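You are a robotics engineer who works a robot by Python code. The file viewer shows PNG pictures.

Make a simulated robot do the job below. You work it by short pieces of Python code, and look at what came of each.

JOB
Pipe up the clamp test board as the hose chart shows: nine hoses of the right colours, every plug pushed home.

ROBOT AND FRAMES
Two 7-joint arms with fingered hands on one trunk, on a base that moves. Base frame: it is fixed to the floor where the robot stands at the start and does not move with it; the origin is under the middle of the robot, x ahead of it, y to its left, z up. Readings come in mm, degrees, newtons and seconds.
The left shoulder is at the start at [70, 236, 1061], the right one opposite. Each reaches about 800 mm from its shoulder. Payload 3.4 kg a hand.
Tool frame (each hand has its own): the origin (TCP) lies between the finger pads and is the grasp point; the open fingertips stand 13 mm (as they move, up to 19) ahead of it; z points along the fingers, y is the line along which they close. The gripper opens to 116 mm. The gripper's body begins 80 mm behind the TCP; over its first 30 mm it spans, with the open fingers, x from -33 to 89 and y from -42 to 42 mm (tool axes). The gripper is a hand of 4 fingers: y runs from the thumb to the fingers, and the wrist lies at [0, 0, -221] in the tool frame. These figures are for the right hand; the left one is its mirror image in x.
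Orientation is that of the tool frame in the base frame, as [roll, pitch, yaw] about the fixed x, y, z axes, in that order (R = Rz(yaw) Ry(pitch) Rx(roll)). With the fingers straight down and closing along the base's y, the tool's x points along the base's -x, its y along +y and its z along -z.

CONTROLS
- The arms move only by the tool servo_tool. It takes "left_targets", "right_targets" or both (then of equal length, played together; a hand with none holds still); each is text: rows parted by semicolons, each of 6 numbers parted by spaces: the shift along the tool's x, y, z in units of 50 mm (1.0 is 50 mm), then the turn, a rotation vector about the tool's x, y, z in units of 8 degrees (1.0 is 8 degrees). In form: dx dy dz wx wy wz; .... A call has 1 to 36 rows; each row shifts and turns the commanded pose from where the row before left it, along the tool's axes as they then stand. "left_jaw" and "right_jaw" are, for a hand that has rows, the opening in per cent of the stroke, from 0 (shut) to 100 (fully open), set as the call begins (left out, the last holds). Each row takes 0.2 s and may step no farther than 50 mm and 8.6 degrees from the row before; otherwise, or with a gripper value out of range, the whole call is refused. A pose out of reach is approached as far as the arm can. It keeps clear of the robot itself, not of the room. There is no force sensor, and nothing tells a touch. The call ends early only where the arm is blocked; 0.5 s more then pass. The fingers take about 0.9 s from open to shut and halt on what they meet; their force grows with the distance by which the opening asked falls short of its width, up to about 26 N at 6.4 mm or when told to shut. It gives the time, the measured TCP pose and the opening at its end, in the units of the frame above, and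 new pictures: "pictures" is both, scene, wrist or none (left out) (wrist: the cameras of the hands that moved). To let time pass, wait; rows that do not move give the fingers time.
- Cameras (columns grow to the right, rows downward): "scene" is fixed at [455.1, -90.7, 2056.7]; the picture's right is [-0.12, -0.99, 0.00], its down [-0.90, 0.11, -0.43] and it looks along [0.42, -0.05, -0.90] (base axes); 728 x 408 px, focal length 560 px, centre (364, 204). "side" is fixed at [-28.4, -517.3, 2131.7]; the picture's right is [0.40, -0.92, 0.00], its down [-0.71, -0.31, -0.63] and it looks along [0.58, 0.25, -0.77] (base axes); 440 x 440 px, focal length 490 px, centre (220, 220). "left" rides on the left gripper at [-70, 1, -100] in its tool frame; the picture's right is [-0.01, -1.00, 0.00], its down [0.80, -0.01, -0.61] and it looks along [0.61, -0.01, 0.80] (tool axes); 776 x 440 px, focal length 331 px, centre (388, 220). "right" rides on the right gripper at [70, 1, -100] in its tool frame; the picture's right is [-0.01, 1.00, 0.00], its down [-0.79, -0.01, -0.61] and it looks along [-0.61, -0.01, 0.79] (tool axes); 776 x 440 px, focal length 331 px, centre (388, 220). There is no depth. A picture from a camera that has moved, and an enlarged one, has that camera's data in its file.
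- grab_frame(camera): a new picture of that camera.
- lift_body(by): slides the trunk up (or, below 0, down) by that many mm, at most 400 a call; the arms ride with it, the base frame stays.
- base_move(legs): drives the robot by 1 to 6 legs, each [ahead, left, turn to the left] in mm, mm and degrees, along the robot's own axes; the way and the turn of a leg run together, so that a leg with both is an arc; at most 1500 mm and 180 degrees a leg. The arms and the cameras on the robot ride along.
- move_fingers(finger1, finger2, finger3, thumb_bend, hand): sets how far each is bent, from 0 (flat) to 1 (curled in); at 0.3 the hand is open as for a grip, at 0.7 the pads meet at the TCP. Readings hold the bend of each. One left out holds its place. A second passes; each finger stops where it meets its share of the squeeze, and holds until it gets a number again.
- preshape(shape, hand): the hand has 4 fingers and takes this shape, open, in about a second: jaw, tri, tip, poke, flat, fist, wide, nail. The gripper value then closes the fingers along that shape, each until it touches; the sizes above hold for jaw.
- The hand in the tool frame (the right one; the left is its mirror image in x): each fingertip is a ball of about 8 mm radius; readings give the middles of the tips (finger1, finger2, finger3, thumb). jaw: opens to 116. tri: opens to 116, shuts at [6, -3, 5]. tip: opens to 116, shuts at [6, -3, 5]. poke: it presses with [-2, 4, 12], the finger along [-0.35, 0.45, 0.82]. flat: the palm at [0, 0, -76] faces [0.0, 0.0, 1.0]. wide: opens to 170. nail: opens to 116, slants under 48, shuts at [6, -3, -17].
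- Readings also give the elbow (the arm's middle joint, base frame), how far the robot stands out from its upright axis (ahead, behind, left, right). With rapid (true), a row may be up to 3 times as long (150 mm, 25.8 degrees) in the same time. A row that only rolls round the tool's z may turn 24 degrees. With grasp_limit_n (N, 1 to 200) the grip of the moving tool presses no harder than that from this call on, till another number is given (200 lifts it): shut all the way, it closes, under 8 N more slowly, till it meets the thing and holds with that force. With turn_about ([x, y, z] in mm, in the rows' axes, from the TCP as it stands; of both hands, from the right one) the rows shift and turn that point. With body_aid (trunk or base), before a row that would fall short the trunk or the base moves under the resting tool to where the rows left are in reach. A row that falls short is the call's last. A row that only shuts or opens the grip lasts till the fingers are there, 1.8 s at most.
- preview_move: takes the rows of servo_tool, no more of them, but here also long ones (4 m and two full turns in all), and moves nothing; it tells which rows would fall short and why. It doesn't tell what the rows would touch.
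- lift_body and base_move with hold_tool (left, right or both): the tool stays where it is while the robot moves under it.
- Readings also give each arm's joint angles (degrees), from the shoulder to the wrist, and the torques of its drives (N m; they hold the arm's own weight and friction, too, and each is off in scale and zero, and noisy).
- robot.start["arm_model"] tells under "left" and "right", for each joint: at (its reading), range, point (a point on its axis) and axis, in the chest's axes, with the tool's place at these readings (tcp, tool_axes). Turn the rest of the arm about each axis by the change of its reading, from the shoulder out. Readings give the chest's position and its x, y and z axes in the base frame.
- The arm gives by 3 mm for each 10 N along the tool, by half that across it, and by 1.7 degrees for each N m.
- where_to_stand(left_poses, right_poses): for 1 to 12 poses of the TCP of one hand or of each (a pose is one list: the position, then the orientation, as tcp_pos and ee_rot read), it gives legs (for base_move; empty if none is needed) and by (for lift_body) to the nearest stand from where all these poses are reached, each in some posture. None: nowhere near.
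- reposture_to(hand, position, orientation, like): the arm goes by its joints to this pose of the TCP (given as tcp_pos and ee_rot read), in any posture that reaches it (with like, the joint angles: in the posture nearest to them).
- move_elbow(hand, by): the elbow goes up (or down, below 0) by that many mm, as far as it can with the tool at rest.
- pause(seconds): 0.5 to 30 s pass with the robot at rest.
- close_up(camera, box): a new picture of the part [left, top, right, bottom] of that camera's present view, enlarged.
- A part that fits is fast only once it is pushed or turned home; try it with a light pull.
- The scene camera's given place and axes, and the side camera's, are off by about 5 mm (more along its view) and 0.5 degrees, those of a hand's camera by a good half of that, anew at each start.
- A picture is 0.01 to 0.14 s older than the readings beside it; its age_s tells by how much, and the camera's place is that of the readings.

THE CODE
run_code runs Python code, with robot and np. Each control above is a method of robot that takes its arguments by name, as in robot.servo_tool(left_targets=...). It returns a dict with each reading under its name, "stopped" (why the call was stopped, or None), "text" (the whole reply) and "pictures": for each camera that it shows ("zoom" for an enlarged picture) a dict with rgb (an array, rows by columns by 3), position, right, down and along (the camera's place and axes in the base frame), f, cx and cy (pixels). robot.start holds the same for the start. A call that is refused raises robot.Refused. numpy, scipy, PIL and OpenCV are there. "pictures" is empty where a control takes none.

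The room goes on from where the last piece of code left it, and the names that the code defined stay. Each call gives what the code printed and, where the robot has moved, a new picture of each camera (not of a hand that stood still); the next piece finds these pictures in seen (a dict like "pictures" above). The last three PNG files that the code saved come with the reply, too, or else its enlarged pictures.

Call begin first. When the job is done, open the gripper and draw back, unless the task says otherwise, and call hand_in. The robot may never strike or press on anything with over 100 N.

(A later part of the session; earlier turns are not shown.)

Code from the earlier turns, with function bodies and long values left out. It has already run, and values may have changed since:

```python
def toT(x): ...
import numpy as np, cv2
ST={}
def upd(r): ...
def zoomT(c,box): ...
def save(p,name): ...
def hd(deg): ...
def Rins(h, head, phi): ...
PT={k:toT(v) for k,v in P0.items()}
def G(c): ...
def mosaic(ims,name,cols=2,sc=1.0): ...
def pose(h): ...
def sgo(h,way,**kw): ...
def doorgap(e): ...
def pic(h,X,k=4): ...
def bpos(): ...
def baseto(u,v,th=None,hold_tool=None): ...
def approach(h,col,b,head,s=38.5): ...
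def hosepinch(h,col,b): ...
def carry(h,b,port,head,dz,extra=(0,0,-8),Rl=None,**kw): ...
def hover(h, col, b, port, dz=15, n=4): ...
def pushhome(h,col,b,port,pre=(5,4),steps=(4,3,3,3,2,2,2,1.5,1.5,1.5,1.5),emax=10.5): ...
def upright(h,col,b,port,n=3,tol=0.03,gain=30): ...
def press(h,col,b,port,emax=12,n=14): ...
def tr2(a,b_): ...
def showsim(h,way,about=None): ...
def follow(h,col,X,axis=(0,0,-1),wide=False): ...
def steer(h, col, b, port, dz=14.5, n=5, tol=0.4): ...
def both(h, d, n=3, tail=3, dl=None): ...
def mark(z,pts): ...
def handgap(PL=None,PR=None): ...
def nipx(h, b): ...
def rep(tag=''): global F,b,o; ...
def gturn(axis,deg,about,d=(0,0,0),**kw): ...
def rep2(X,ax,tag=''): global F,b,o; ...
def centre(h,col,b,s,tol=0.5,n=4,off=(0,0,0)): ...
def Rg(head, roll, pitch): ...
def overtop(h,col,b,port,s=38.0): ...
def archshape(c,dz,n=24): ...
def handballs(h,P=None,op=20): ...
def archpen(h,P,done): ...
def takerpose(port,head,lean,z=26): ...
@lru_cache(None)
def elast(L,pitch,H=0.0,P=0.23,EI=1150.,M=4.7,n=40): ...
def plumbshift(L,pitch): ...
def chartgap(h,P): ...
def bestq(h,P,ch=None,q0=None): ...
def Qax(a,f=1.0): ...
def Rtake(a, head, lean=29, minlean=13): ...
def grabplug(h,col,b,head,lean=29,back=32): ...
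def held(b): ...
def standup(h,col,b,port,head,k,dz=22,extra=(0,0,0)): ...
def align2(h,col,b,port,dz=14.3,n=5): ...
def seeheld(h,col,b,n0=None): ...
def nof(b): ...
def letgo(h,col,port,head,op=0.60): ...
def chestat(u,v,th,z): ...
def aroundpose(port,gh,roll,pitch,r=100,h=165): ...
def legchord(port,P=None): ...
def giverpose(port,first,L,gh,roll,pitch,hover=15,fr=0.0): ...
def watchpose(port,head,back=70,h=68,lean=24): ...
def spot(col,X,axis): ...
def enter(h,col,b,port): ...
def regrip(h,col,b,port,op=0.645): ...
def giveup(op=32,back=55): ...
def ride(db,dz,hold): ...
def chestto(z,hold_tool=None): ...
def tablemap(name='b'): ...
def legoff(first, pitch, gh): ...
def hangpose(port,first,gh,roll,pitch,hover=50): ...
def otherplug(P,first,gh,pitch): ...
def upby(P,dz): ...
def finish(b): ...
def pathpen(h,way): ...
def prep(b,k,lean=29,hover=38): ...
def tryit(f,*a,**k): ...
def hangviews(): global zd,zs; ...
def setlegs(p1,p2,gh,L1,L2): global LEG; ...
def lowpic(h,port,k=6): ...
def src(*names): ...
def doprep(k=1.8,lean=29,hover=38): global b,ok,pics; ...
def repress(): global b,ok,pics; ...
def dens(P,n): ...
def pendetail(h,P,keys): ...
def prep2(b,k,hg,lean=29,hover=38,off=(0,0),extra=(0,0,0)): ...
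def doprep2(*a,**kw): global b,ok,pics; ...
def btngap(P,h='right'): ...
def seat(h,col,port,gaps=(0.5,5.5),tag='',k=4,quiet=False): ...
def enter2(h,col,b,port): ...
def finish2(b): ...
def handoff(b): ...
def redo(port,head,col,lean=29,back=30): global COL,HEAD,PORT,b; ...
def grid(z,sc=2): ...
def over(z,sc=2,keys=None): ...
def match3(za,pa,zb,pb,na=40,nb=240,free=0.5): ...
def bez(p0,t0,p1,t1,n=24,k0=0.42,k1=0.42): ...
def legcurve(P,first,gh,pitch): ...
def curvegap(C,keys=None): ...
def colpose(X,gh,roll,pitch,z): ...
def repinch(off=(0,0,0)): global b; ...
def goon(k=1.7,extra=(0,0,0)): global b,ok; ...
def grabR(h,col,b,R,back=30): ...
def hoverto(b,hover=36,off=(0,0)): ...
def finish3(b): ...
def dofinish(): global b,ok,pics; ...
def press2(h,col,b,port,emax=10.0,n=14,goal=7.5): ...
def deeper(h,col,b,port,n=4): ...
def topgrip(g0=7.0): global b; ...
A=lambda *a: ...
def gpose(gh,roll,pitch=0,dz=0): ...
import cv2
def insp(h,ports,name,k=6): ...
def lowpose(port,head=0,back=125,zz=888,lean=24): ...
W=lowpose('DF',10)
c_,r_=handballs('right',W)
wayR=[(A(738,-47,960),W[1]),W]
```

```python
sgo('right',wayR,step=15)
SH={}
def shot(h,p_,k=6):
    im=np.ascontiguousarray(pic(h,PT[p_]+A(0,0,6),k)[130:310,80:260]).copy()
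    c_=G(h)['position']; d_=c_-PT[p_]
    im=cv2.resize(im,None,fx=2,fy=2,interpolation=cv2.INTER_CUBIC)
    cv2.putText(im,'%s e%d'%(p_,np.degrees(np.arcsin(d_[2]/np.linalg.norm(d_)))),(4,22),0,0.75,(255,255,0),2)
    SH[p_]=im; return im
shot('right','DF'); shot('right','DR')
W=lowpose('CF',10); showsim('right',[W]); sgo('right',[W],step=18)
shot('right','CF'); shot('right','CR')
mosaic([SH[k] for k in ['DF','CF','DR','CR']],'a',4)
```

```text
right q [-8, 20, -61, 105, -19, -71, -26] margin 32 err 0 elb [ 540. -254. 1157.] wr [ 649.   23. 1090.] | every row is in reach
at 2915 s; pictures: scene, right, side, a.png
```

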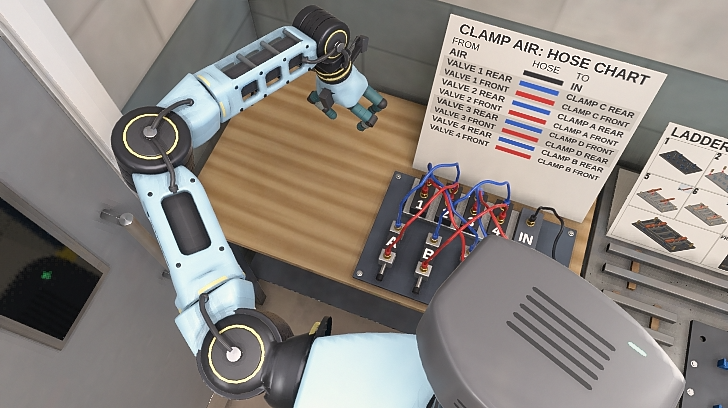

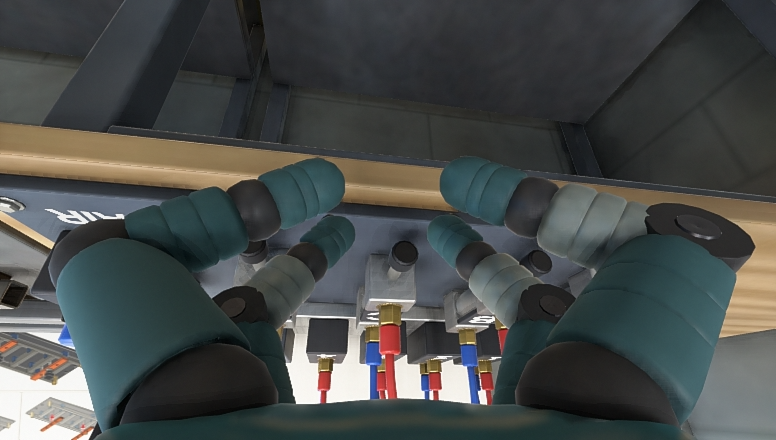

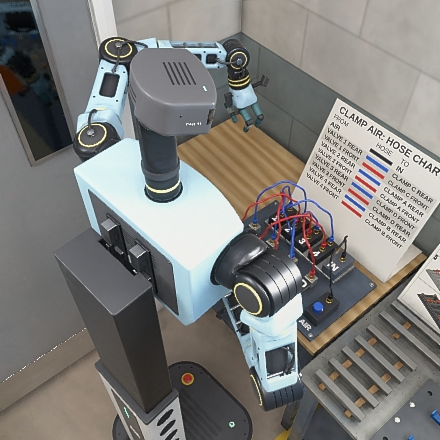

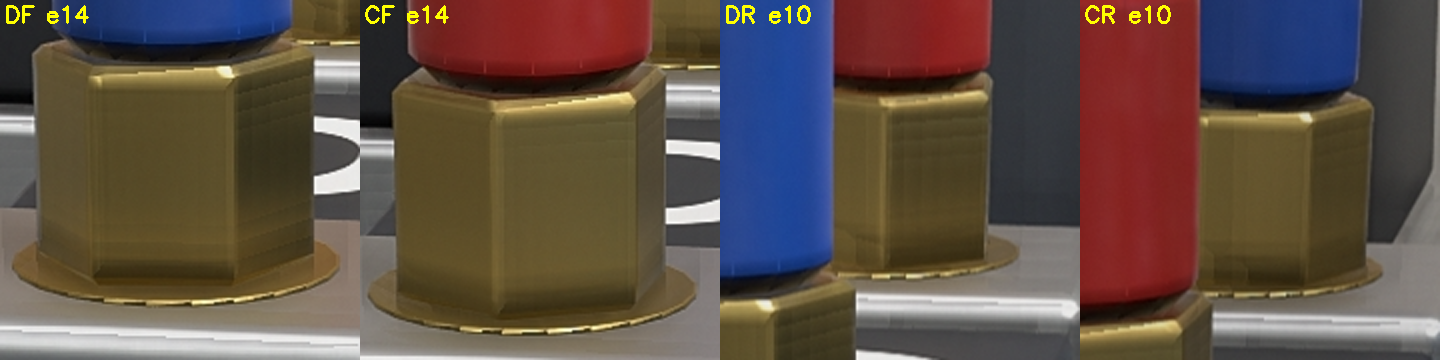

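```python
W=lowpose('BF',14); showsim('right',[W]); sgo('right',[W],step=18)
shot('right','BF'); shot('right','BR')
W=lowpose('AF',18,back=130); showsim('right',[W]); sgo('right',[W],step=18)
shot('right','AF'); shot('right','AR')
W=(A(740,165,945),Rins('right',5,24)); showsim('right',[W]); sgo('right',[W],step=18)
for k in ['1F','1R','2F','2R']: shot('right',k)
mosaic([SH[k] for k in ['BF','AF','BR','AR','1F','1R','2F','2R']],'a',4)
```

```text
right q [-3, 8, -65, 93, -20, -73, -29] margin 31 err 0 elb [ 554. -190. 1145.] wr [ 652.   93. 1090.] | every row is in reach
right q [2, -6, -68, 78, -21, -71, -30] margin 17 err 0 elb [ 568. -124. 1151.] wr [ 652.  162. 1090.] | every row is in reach
right q [-3, -5, -65, 92, -26, -85, -24] margin 18 err 0 elb [ 551. -131. 1149.] wr [ 650.  157. 1147.] | every row is in reach
at 2920 s; pictures: scene, right, side, a.png
```

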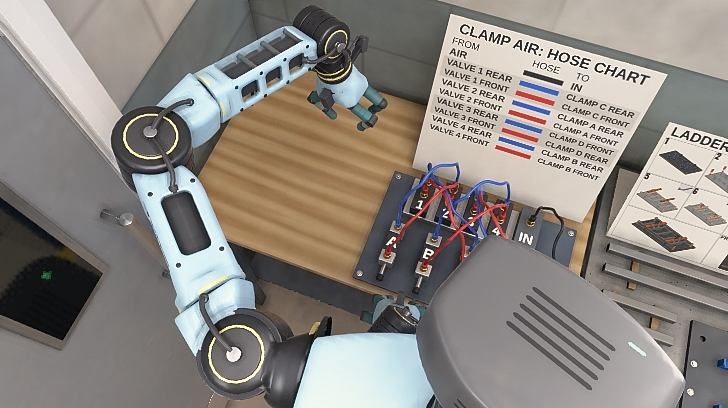

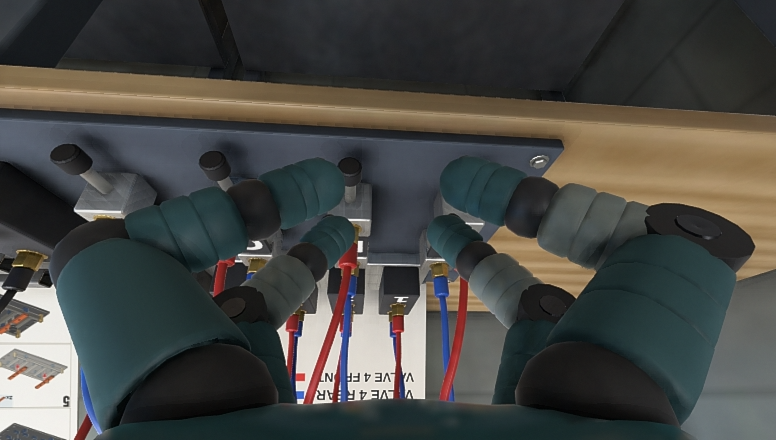

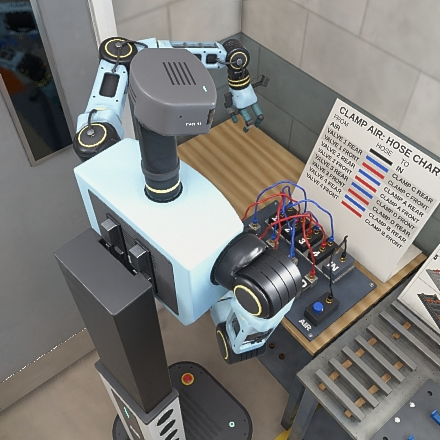

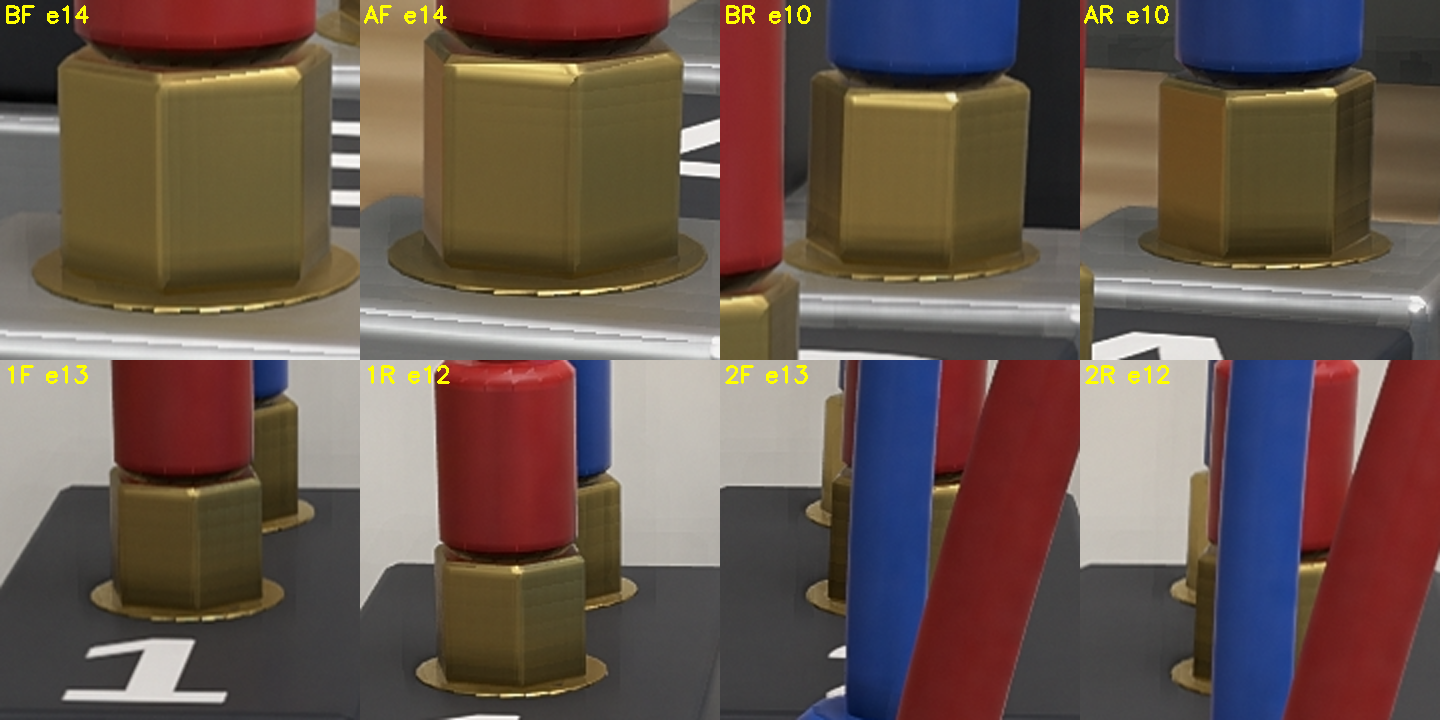

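```python
W=(A(742,92,955),Rins('right',12,24)); showsim('right',[W]); sgo('right',[W],step=18)
for k in ['2F','2R','1F','1R']: shot('right',k)
mosaic([SH[k] for k in ['2F','2R','1F','1R']],'a',4)
z1=zoomT('scene',[365,150,525,290]); save(z1,'b')
z2=zoomT('side',[240,172,360,292]); save(z2,'c')
```

```text
right q [-6, 12, -63, 111, -20, -84, -33] margin 23 err 0 elb [ 545. -211. 1147.] wr [ 654.   73. 1157.] | every row is in reach
at 2922 s; pictures: scene, right, side, a.png, b.png, c.png
```

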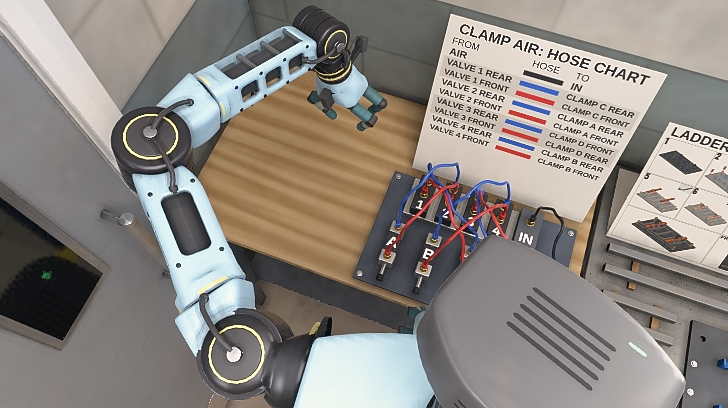

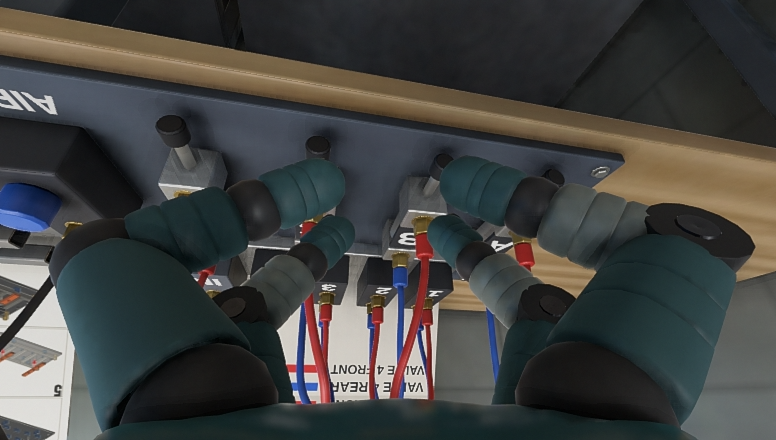

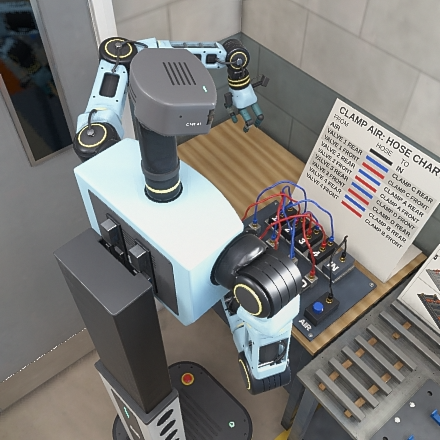

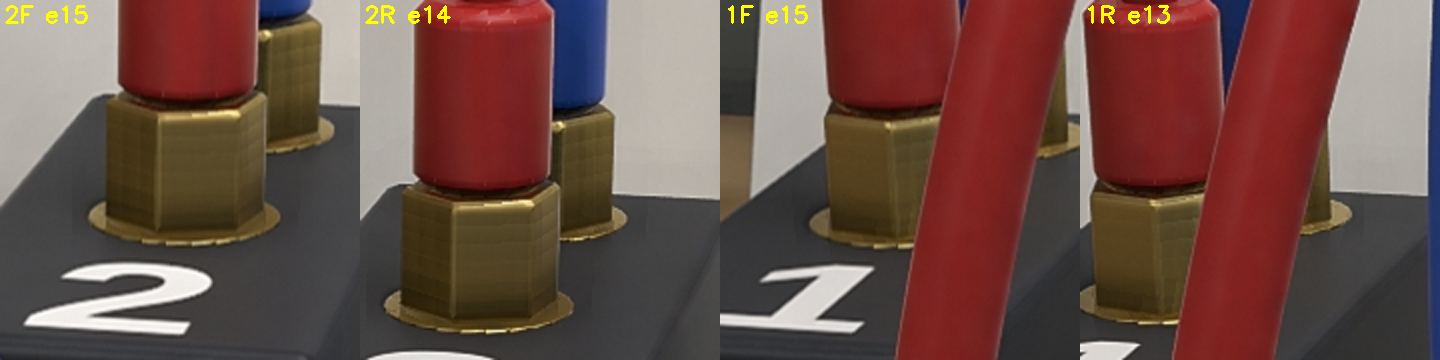

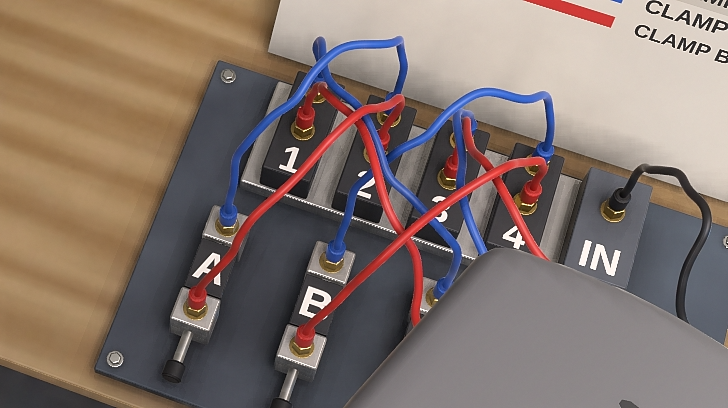

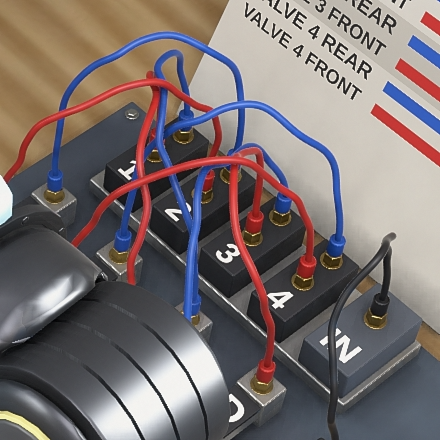

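```python
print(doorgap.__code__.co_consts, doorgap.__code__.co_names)
e=toT(np.array(ST['left_elbow'])); print(e, doorgap(e), [doorgap(e-A(d,0,0)) for d in (50,100,150,200)])
print(ST['stands out'], bpos())
wl=[(A(930,270,1230),Rg(-10,10,6))]
print(pathpen('left',wl)); showsim('left',wl)
wr=[(A(735,-40,1010),Rins('right',15,15))]
print(pathpen('right',wr)); showsim('right',wr)
```

```text
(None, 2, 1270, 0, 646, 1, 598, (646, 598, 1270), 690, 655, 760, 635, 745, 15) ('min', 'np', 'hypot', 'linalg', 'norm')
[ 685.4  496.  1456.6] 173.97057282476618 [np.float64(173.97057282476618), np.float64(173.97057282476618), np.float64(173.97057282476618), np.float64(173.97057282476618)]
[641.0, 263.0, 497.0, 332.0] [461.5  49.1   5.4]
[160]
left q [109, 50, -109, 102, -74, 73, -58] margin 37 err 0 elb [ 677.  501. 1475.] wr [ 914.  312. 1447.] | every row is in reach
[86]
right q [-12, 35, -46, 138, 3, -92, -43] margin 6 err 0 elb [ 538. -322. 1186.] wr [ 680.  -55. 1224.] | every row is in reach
at 2922 s; pictures: scene, side
```

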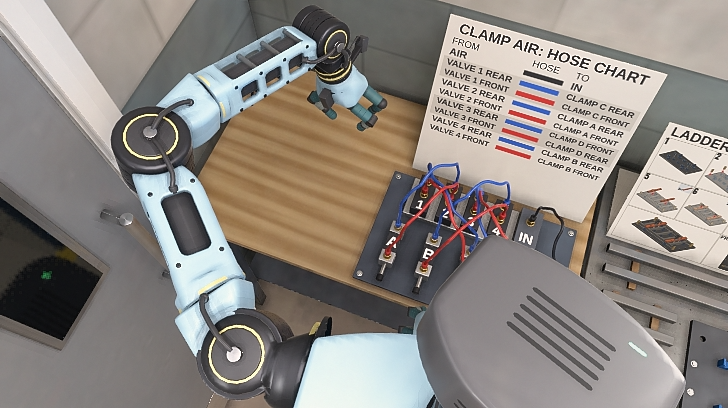

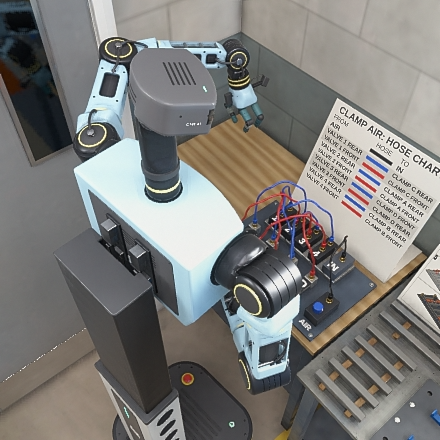

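```python
sgo('right',[(A(745,20,990),Rins('right',12,20))],step=18)
sgo('left',wl,step=20)
r=upd(robot.base_move(legs=[[-200,-10,0]]))
print(bpos(), pose('left')[0], pose('right')[0])
upd(robot.preshape(shape='jaw',hand='right')); upd(robot.preshape(shape='jaw',hand='left'))
upd(robot.pause(seconds=3))
print(ST['left_width'],ST['right_width'],ST['stopped'])
z1=zoomT('scene',[345,145,605,335]); save(z1,'b')
z2=zoomT('side',[225,170,385,345]); save(z2,'c')
```

```text
[264.2  17.8   5.6] [ 930.5  269.3 1230.9] [744.3  20.5 990.5]
115.3 115.9 None
at 2932 s; pictures: scene, right, left, side, b.png, c.png
```

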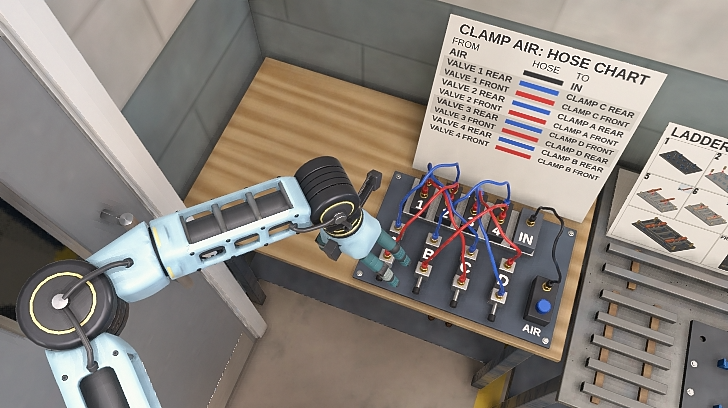

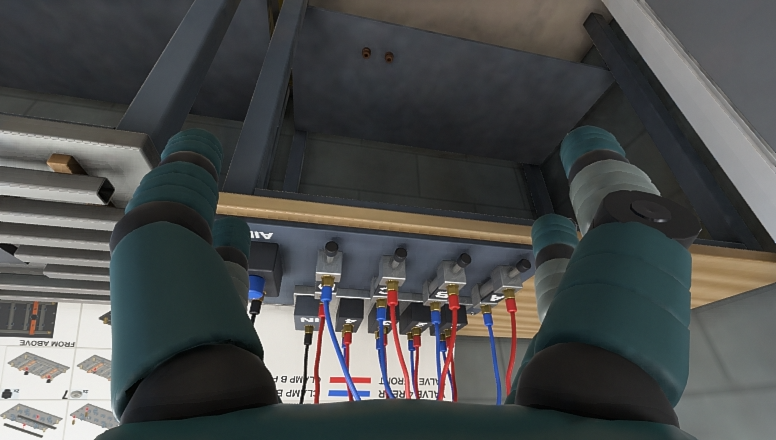

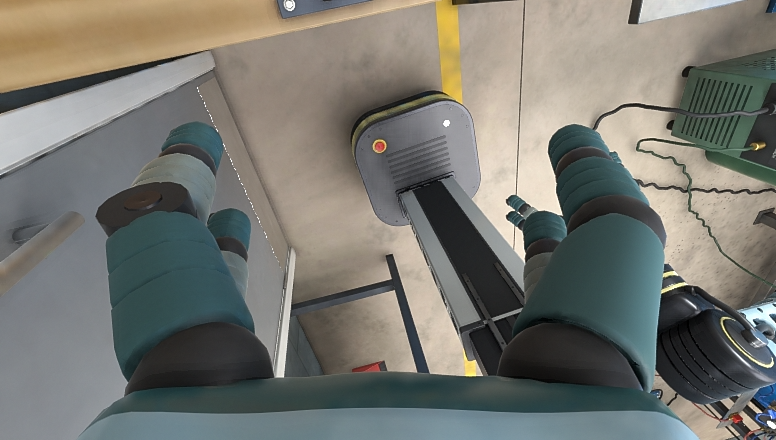

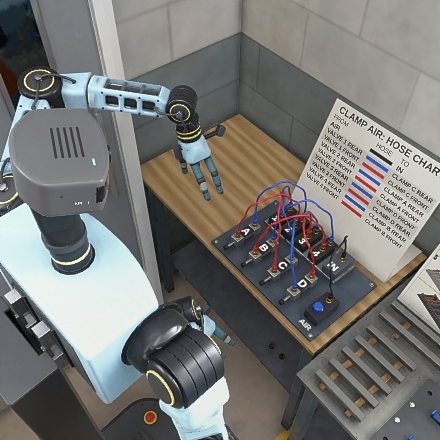

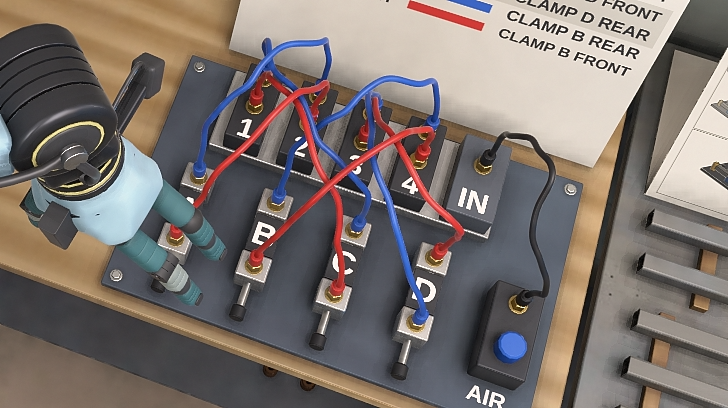

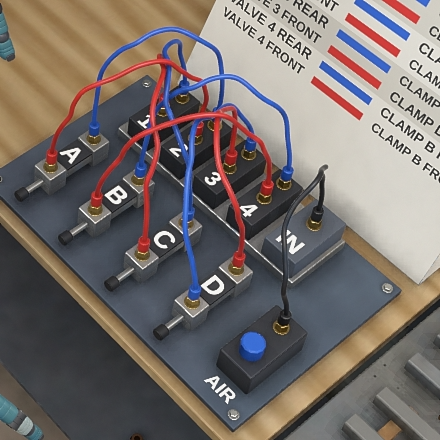

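Request:
hand_in()

```text
Handed in.
```

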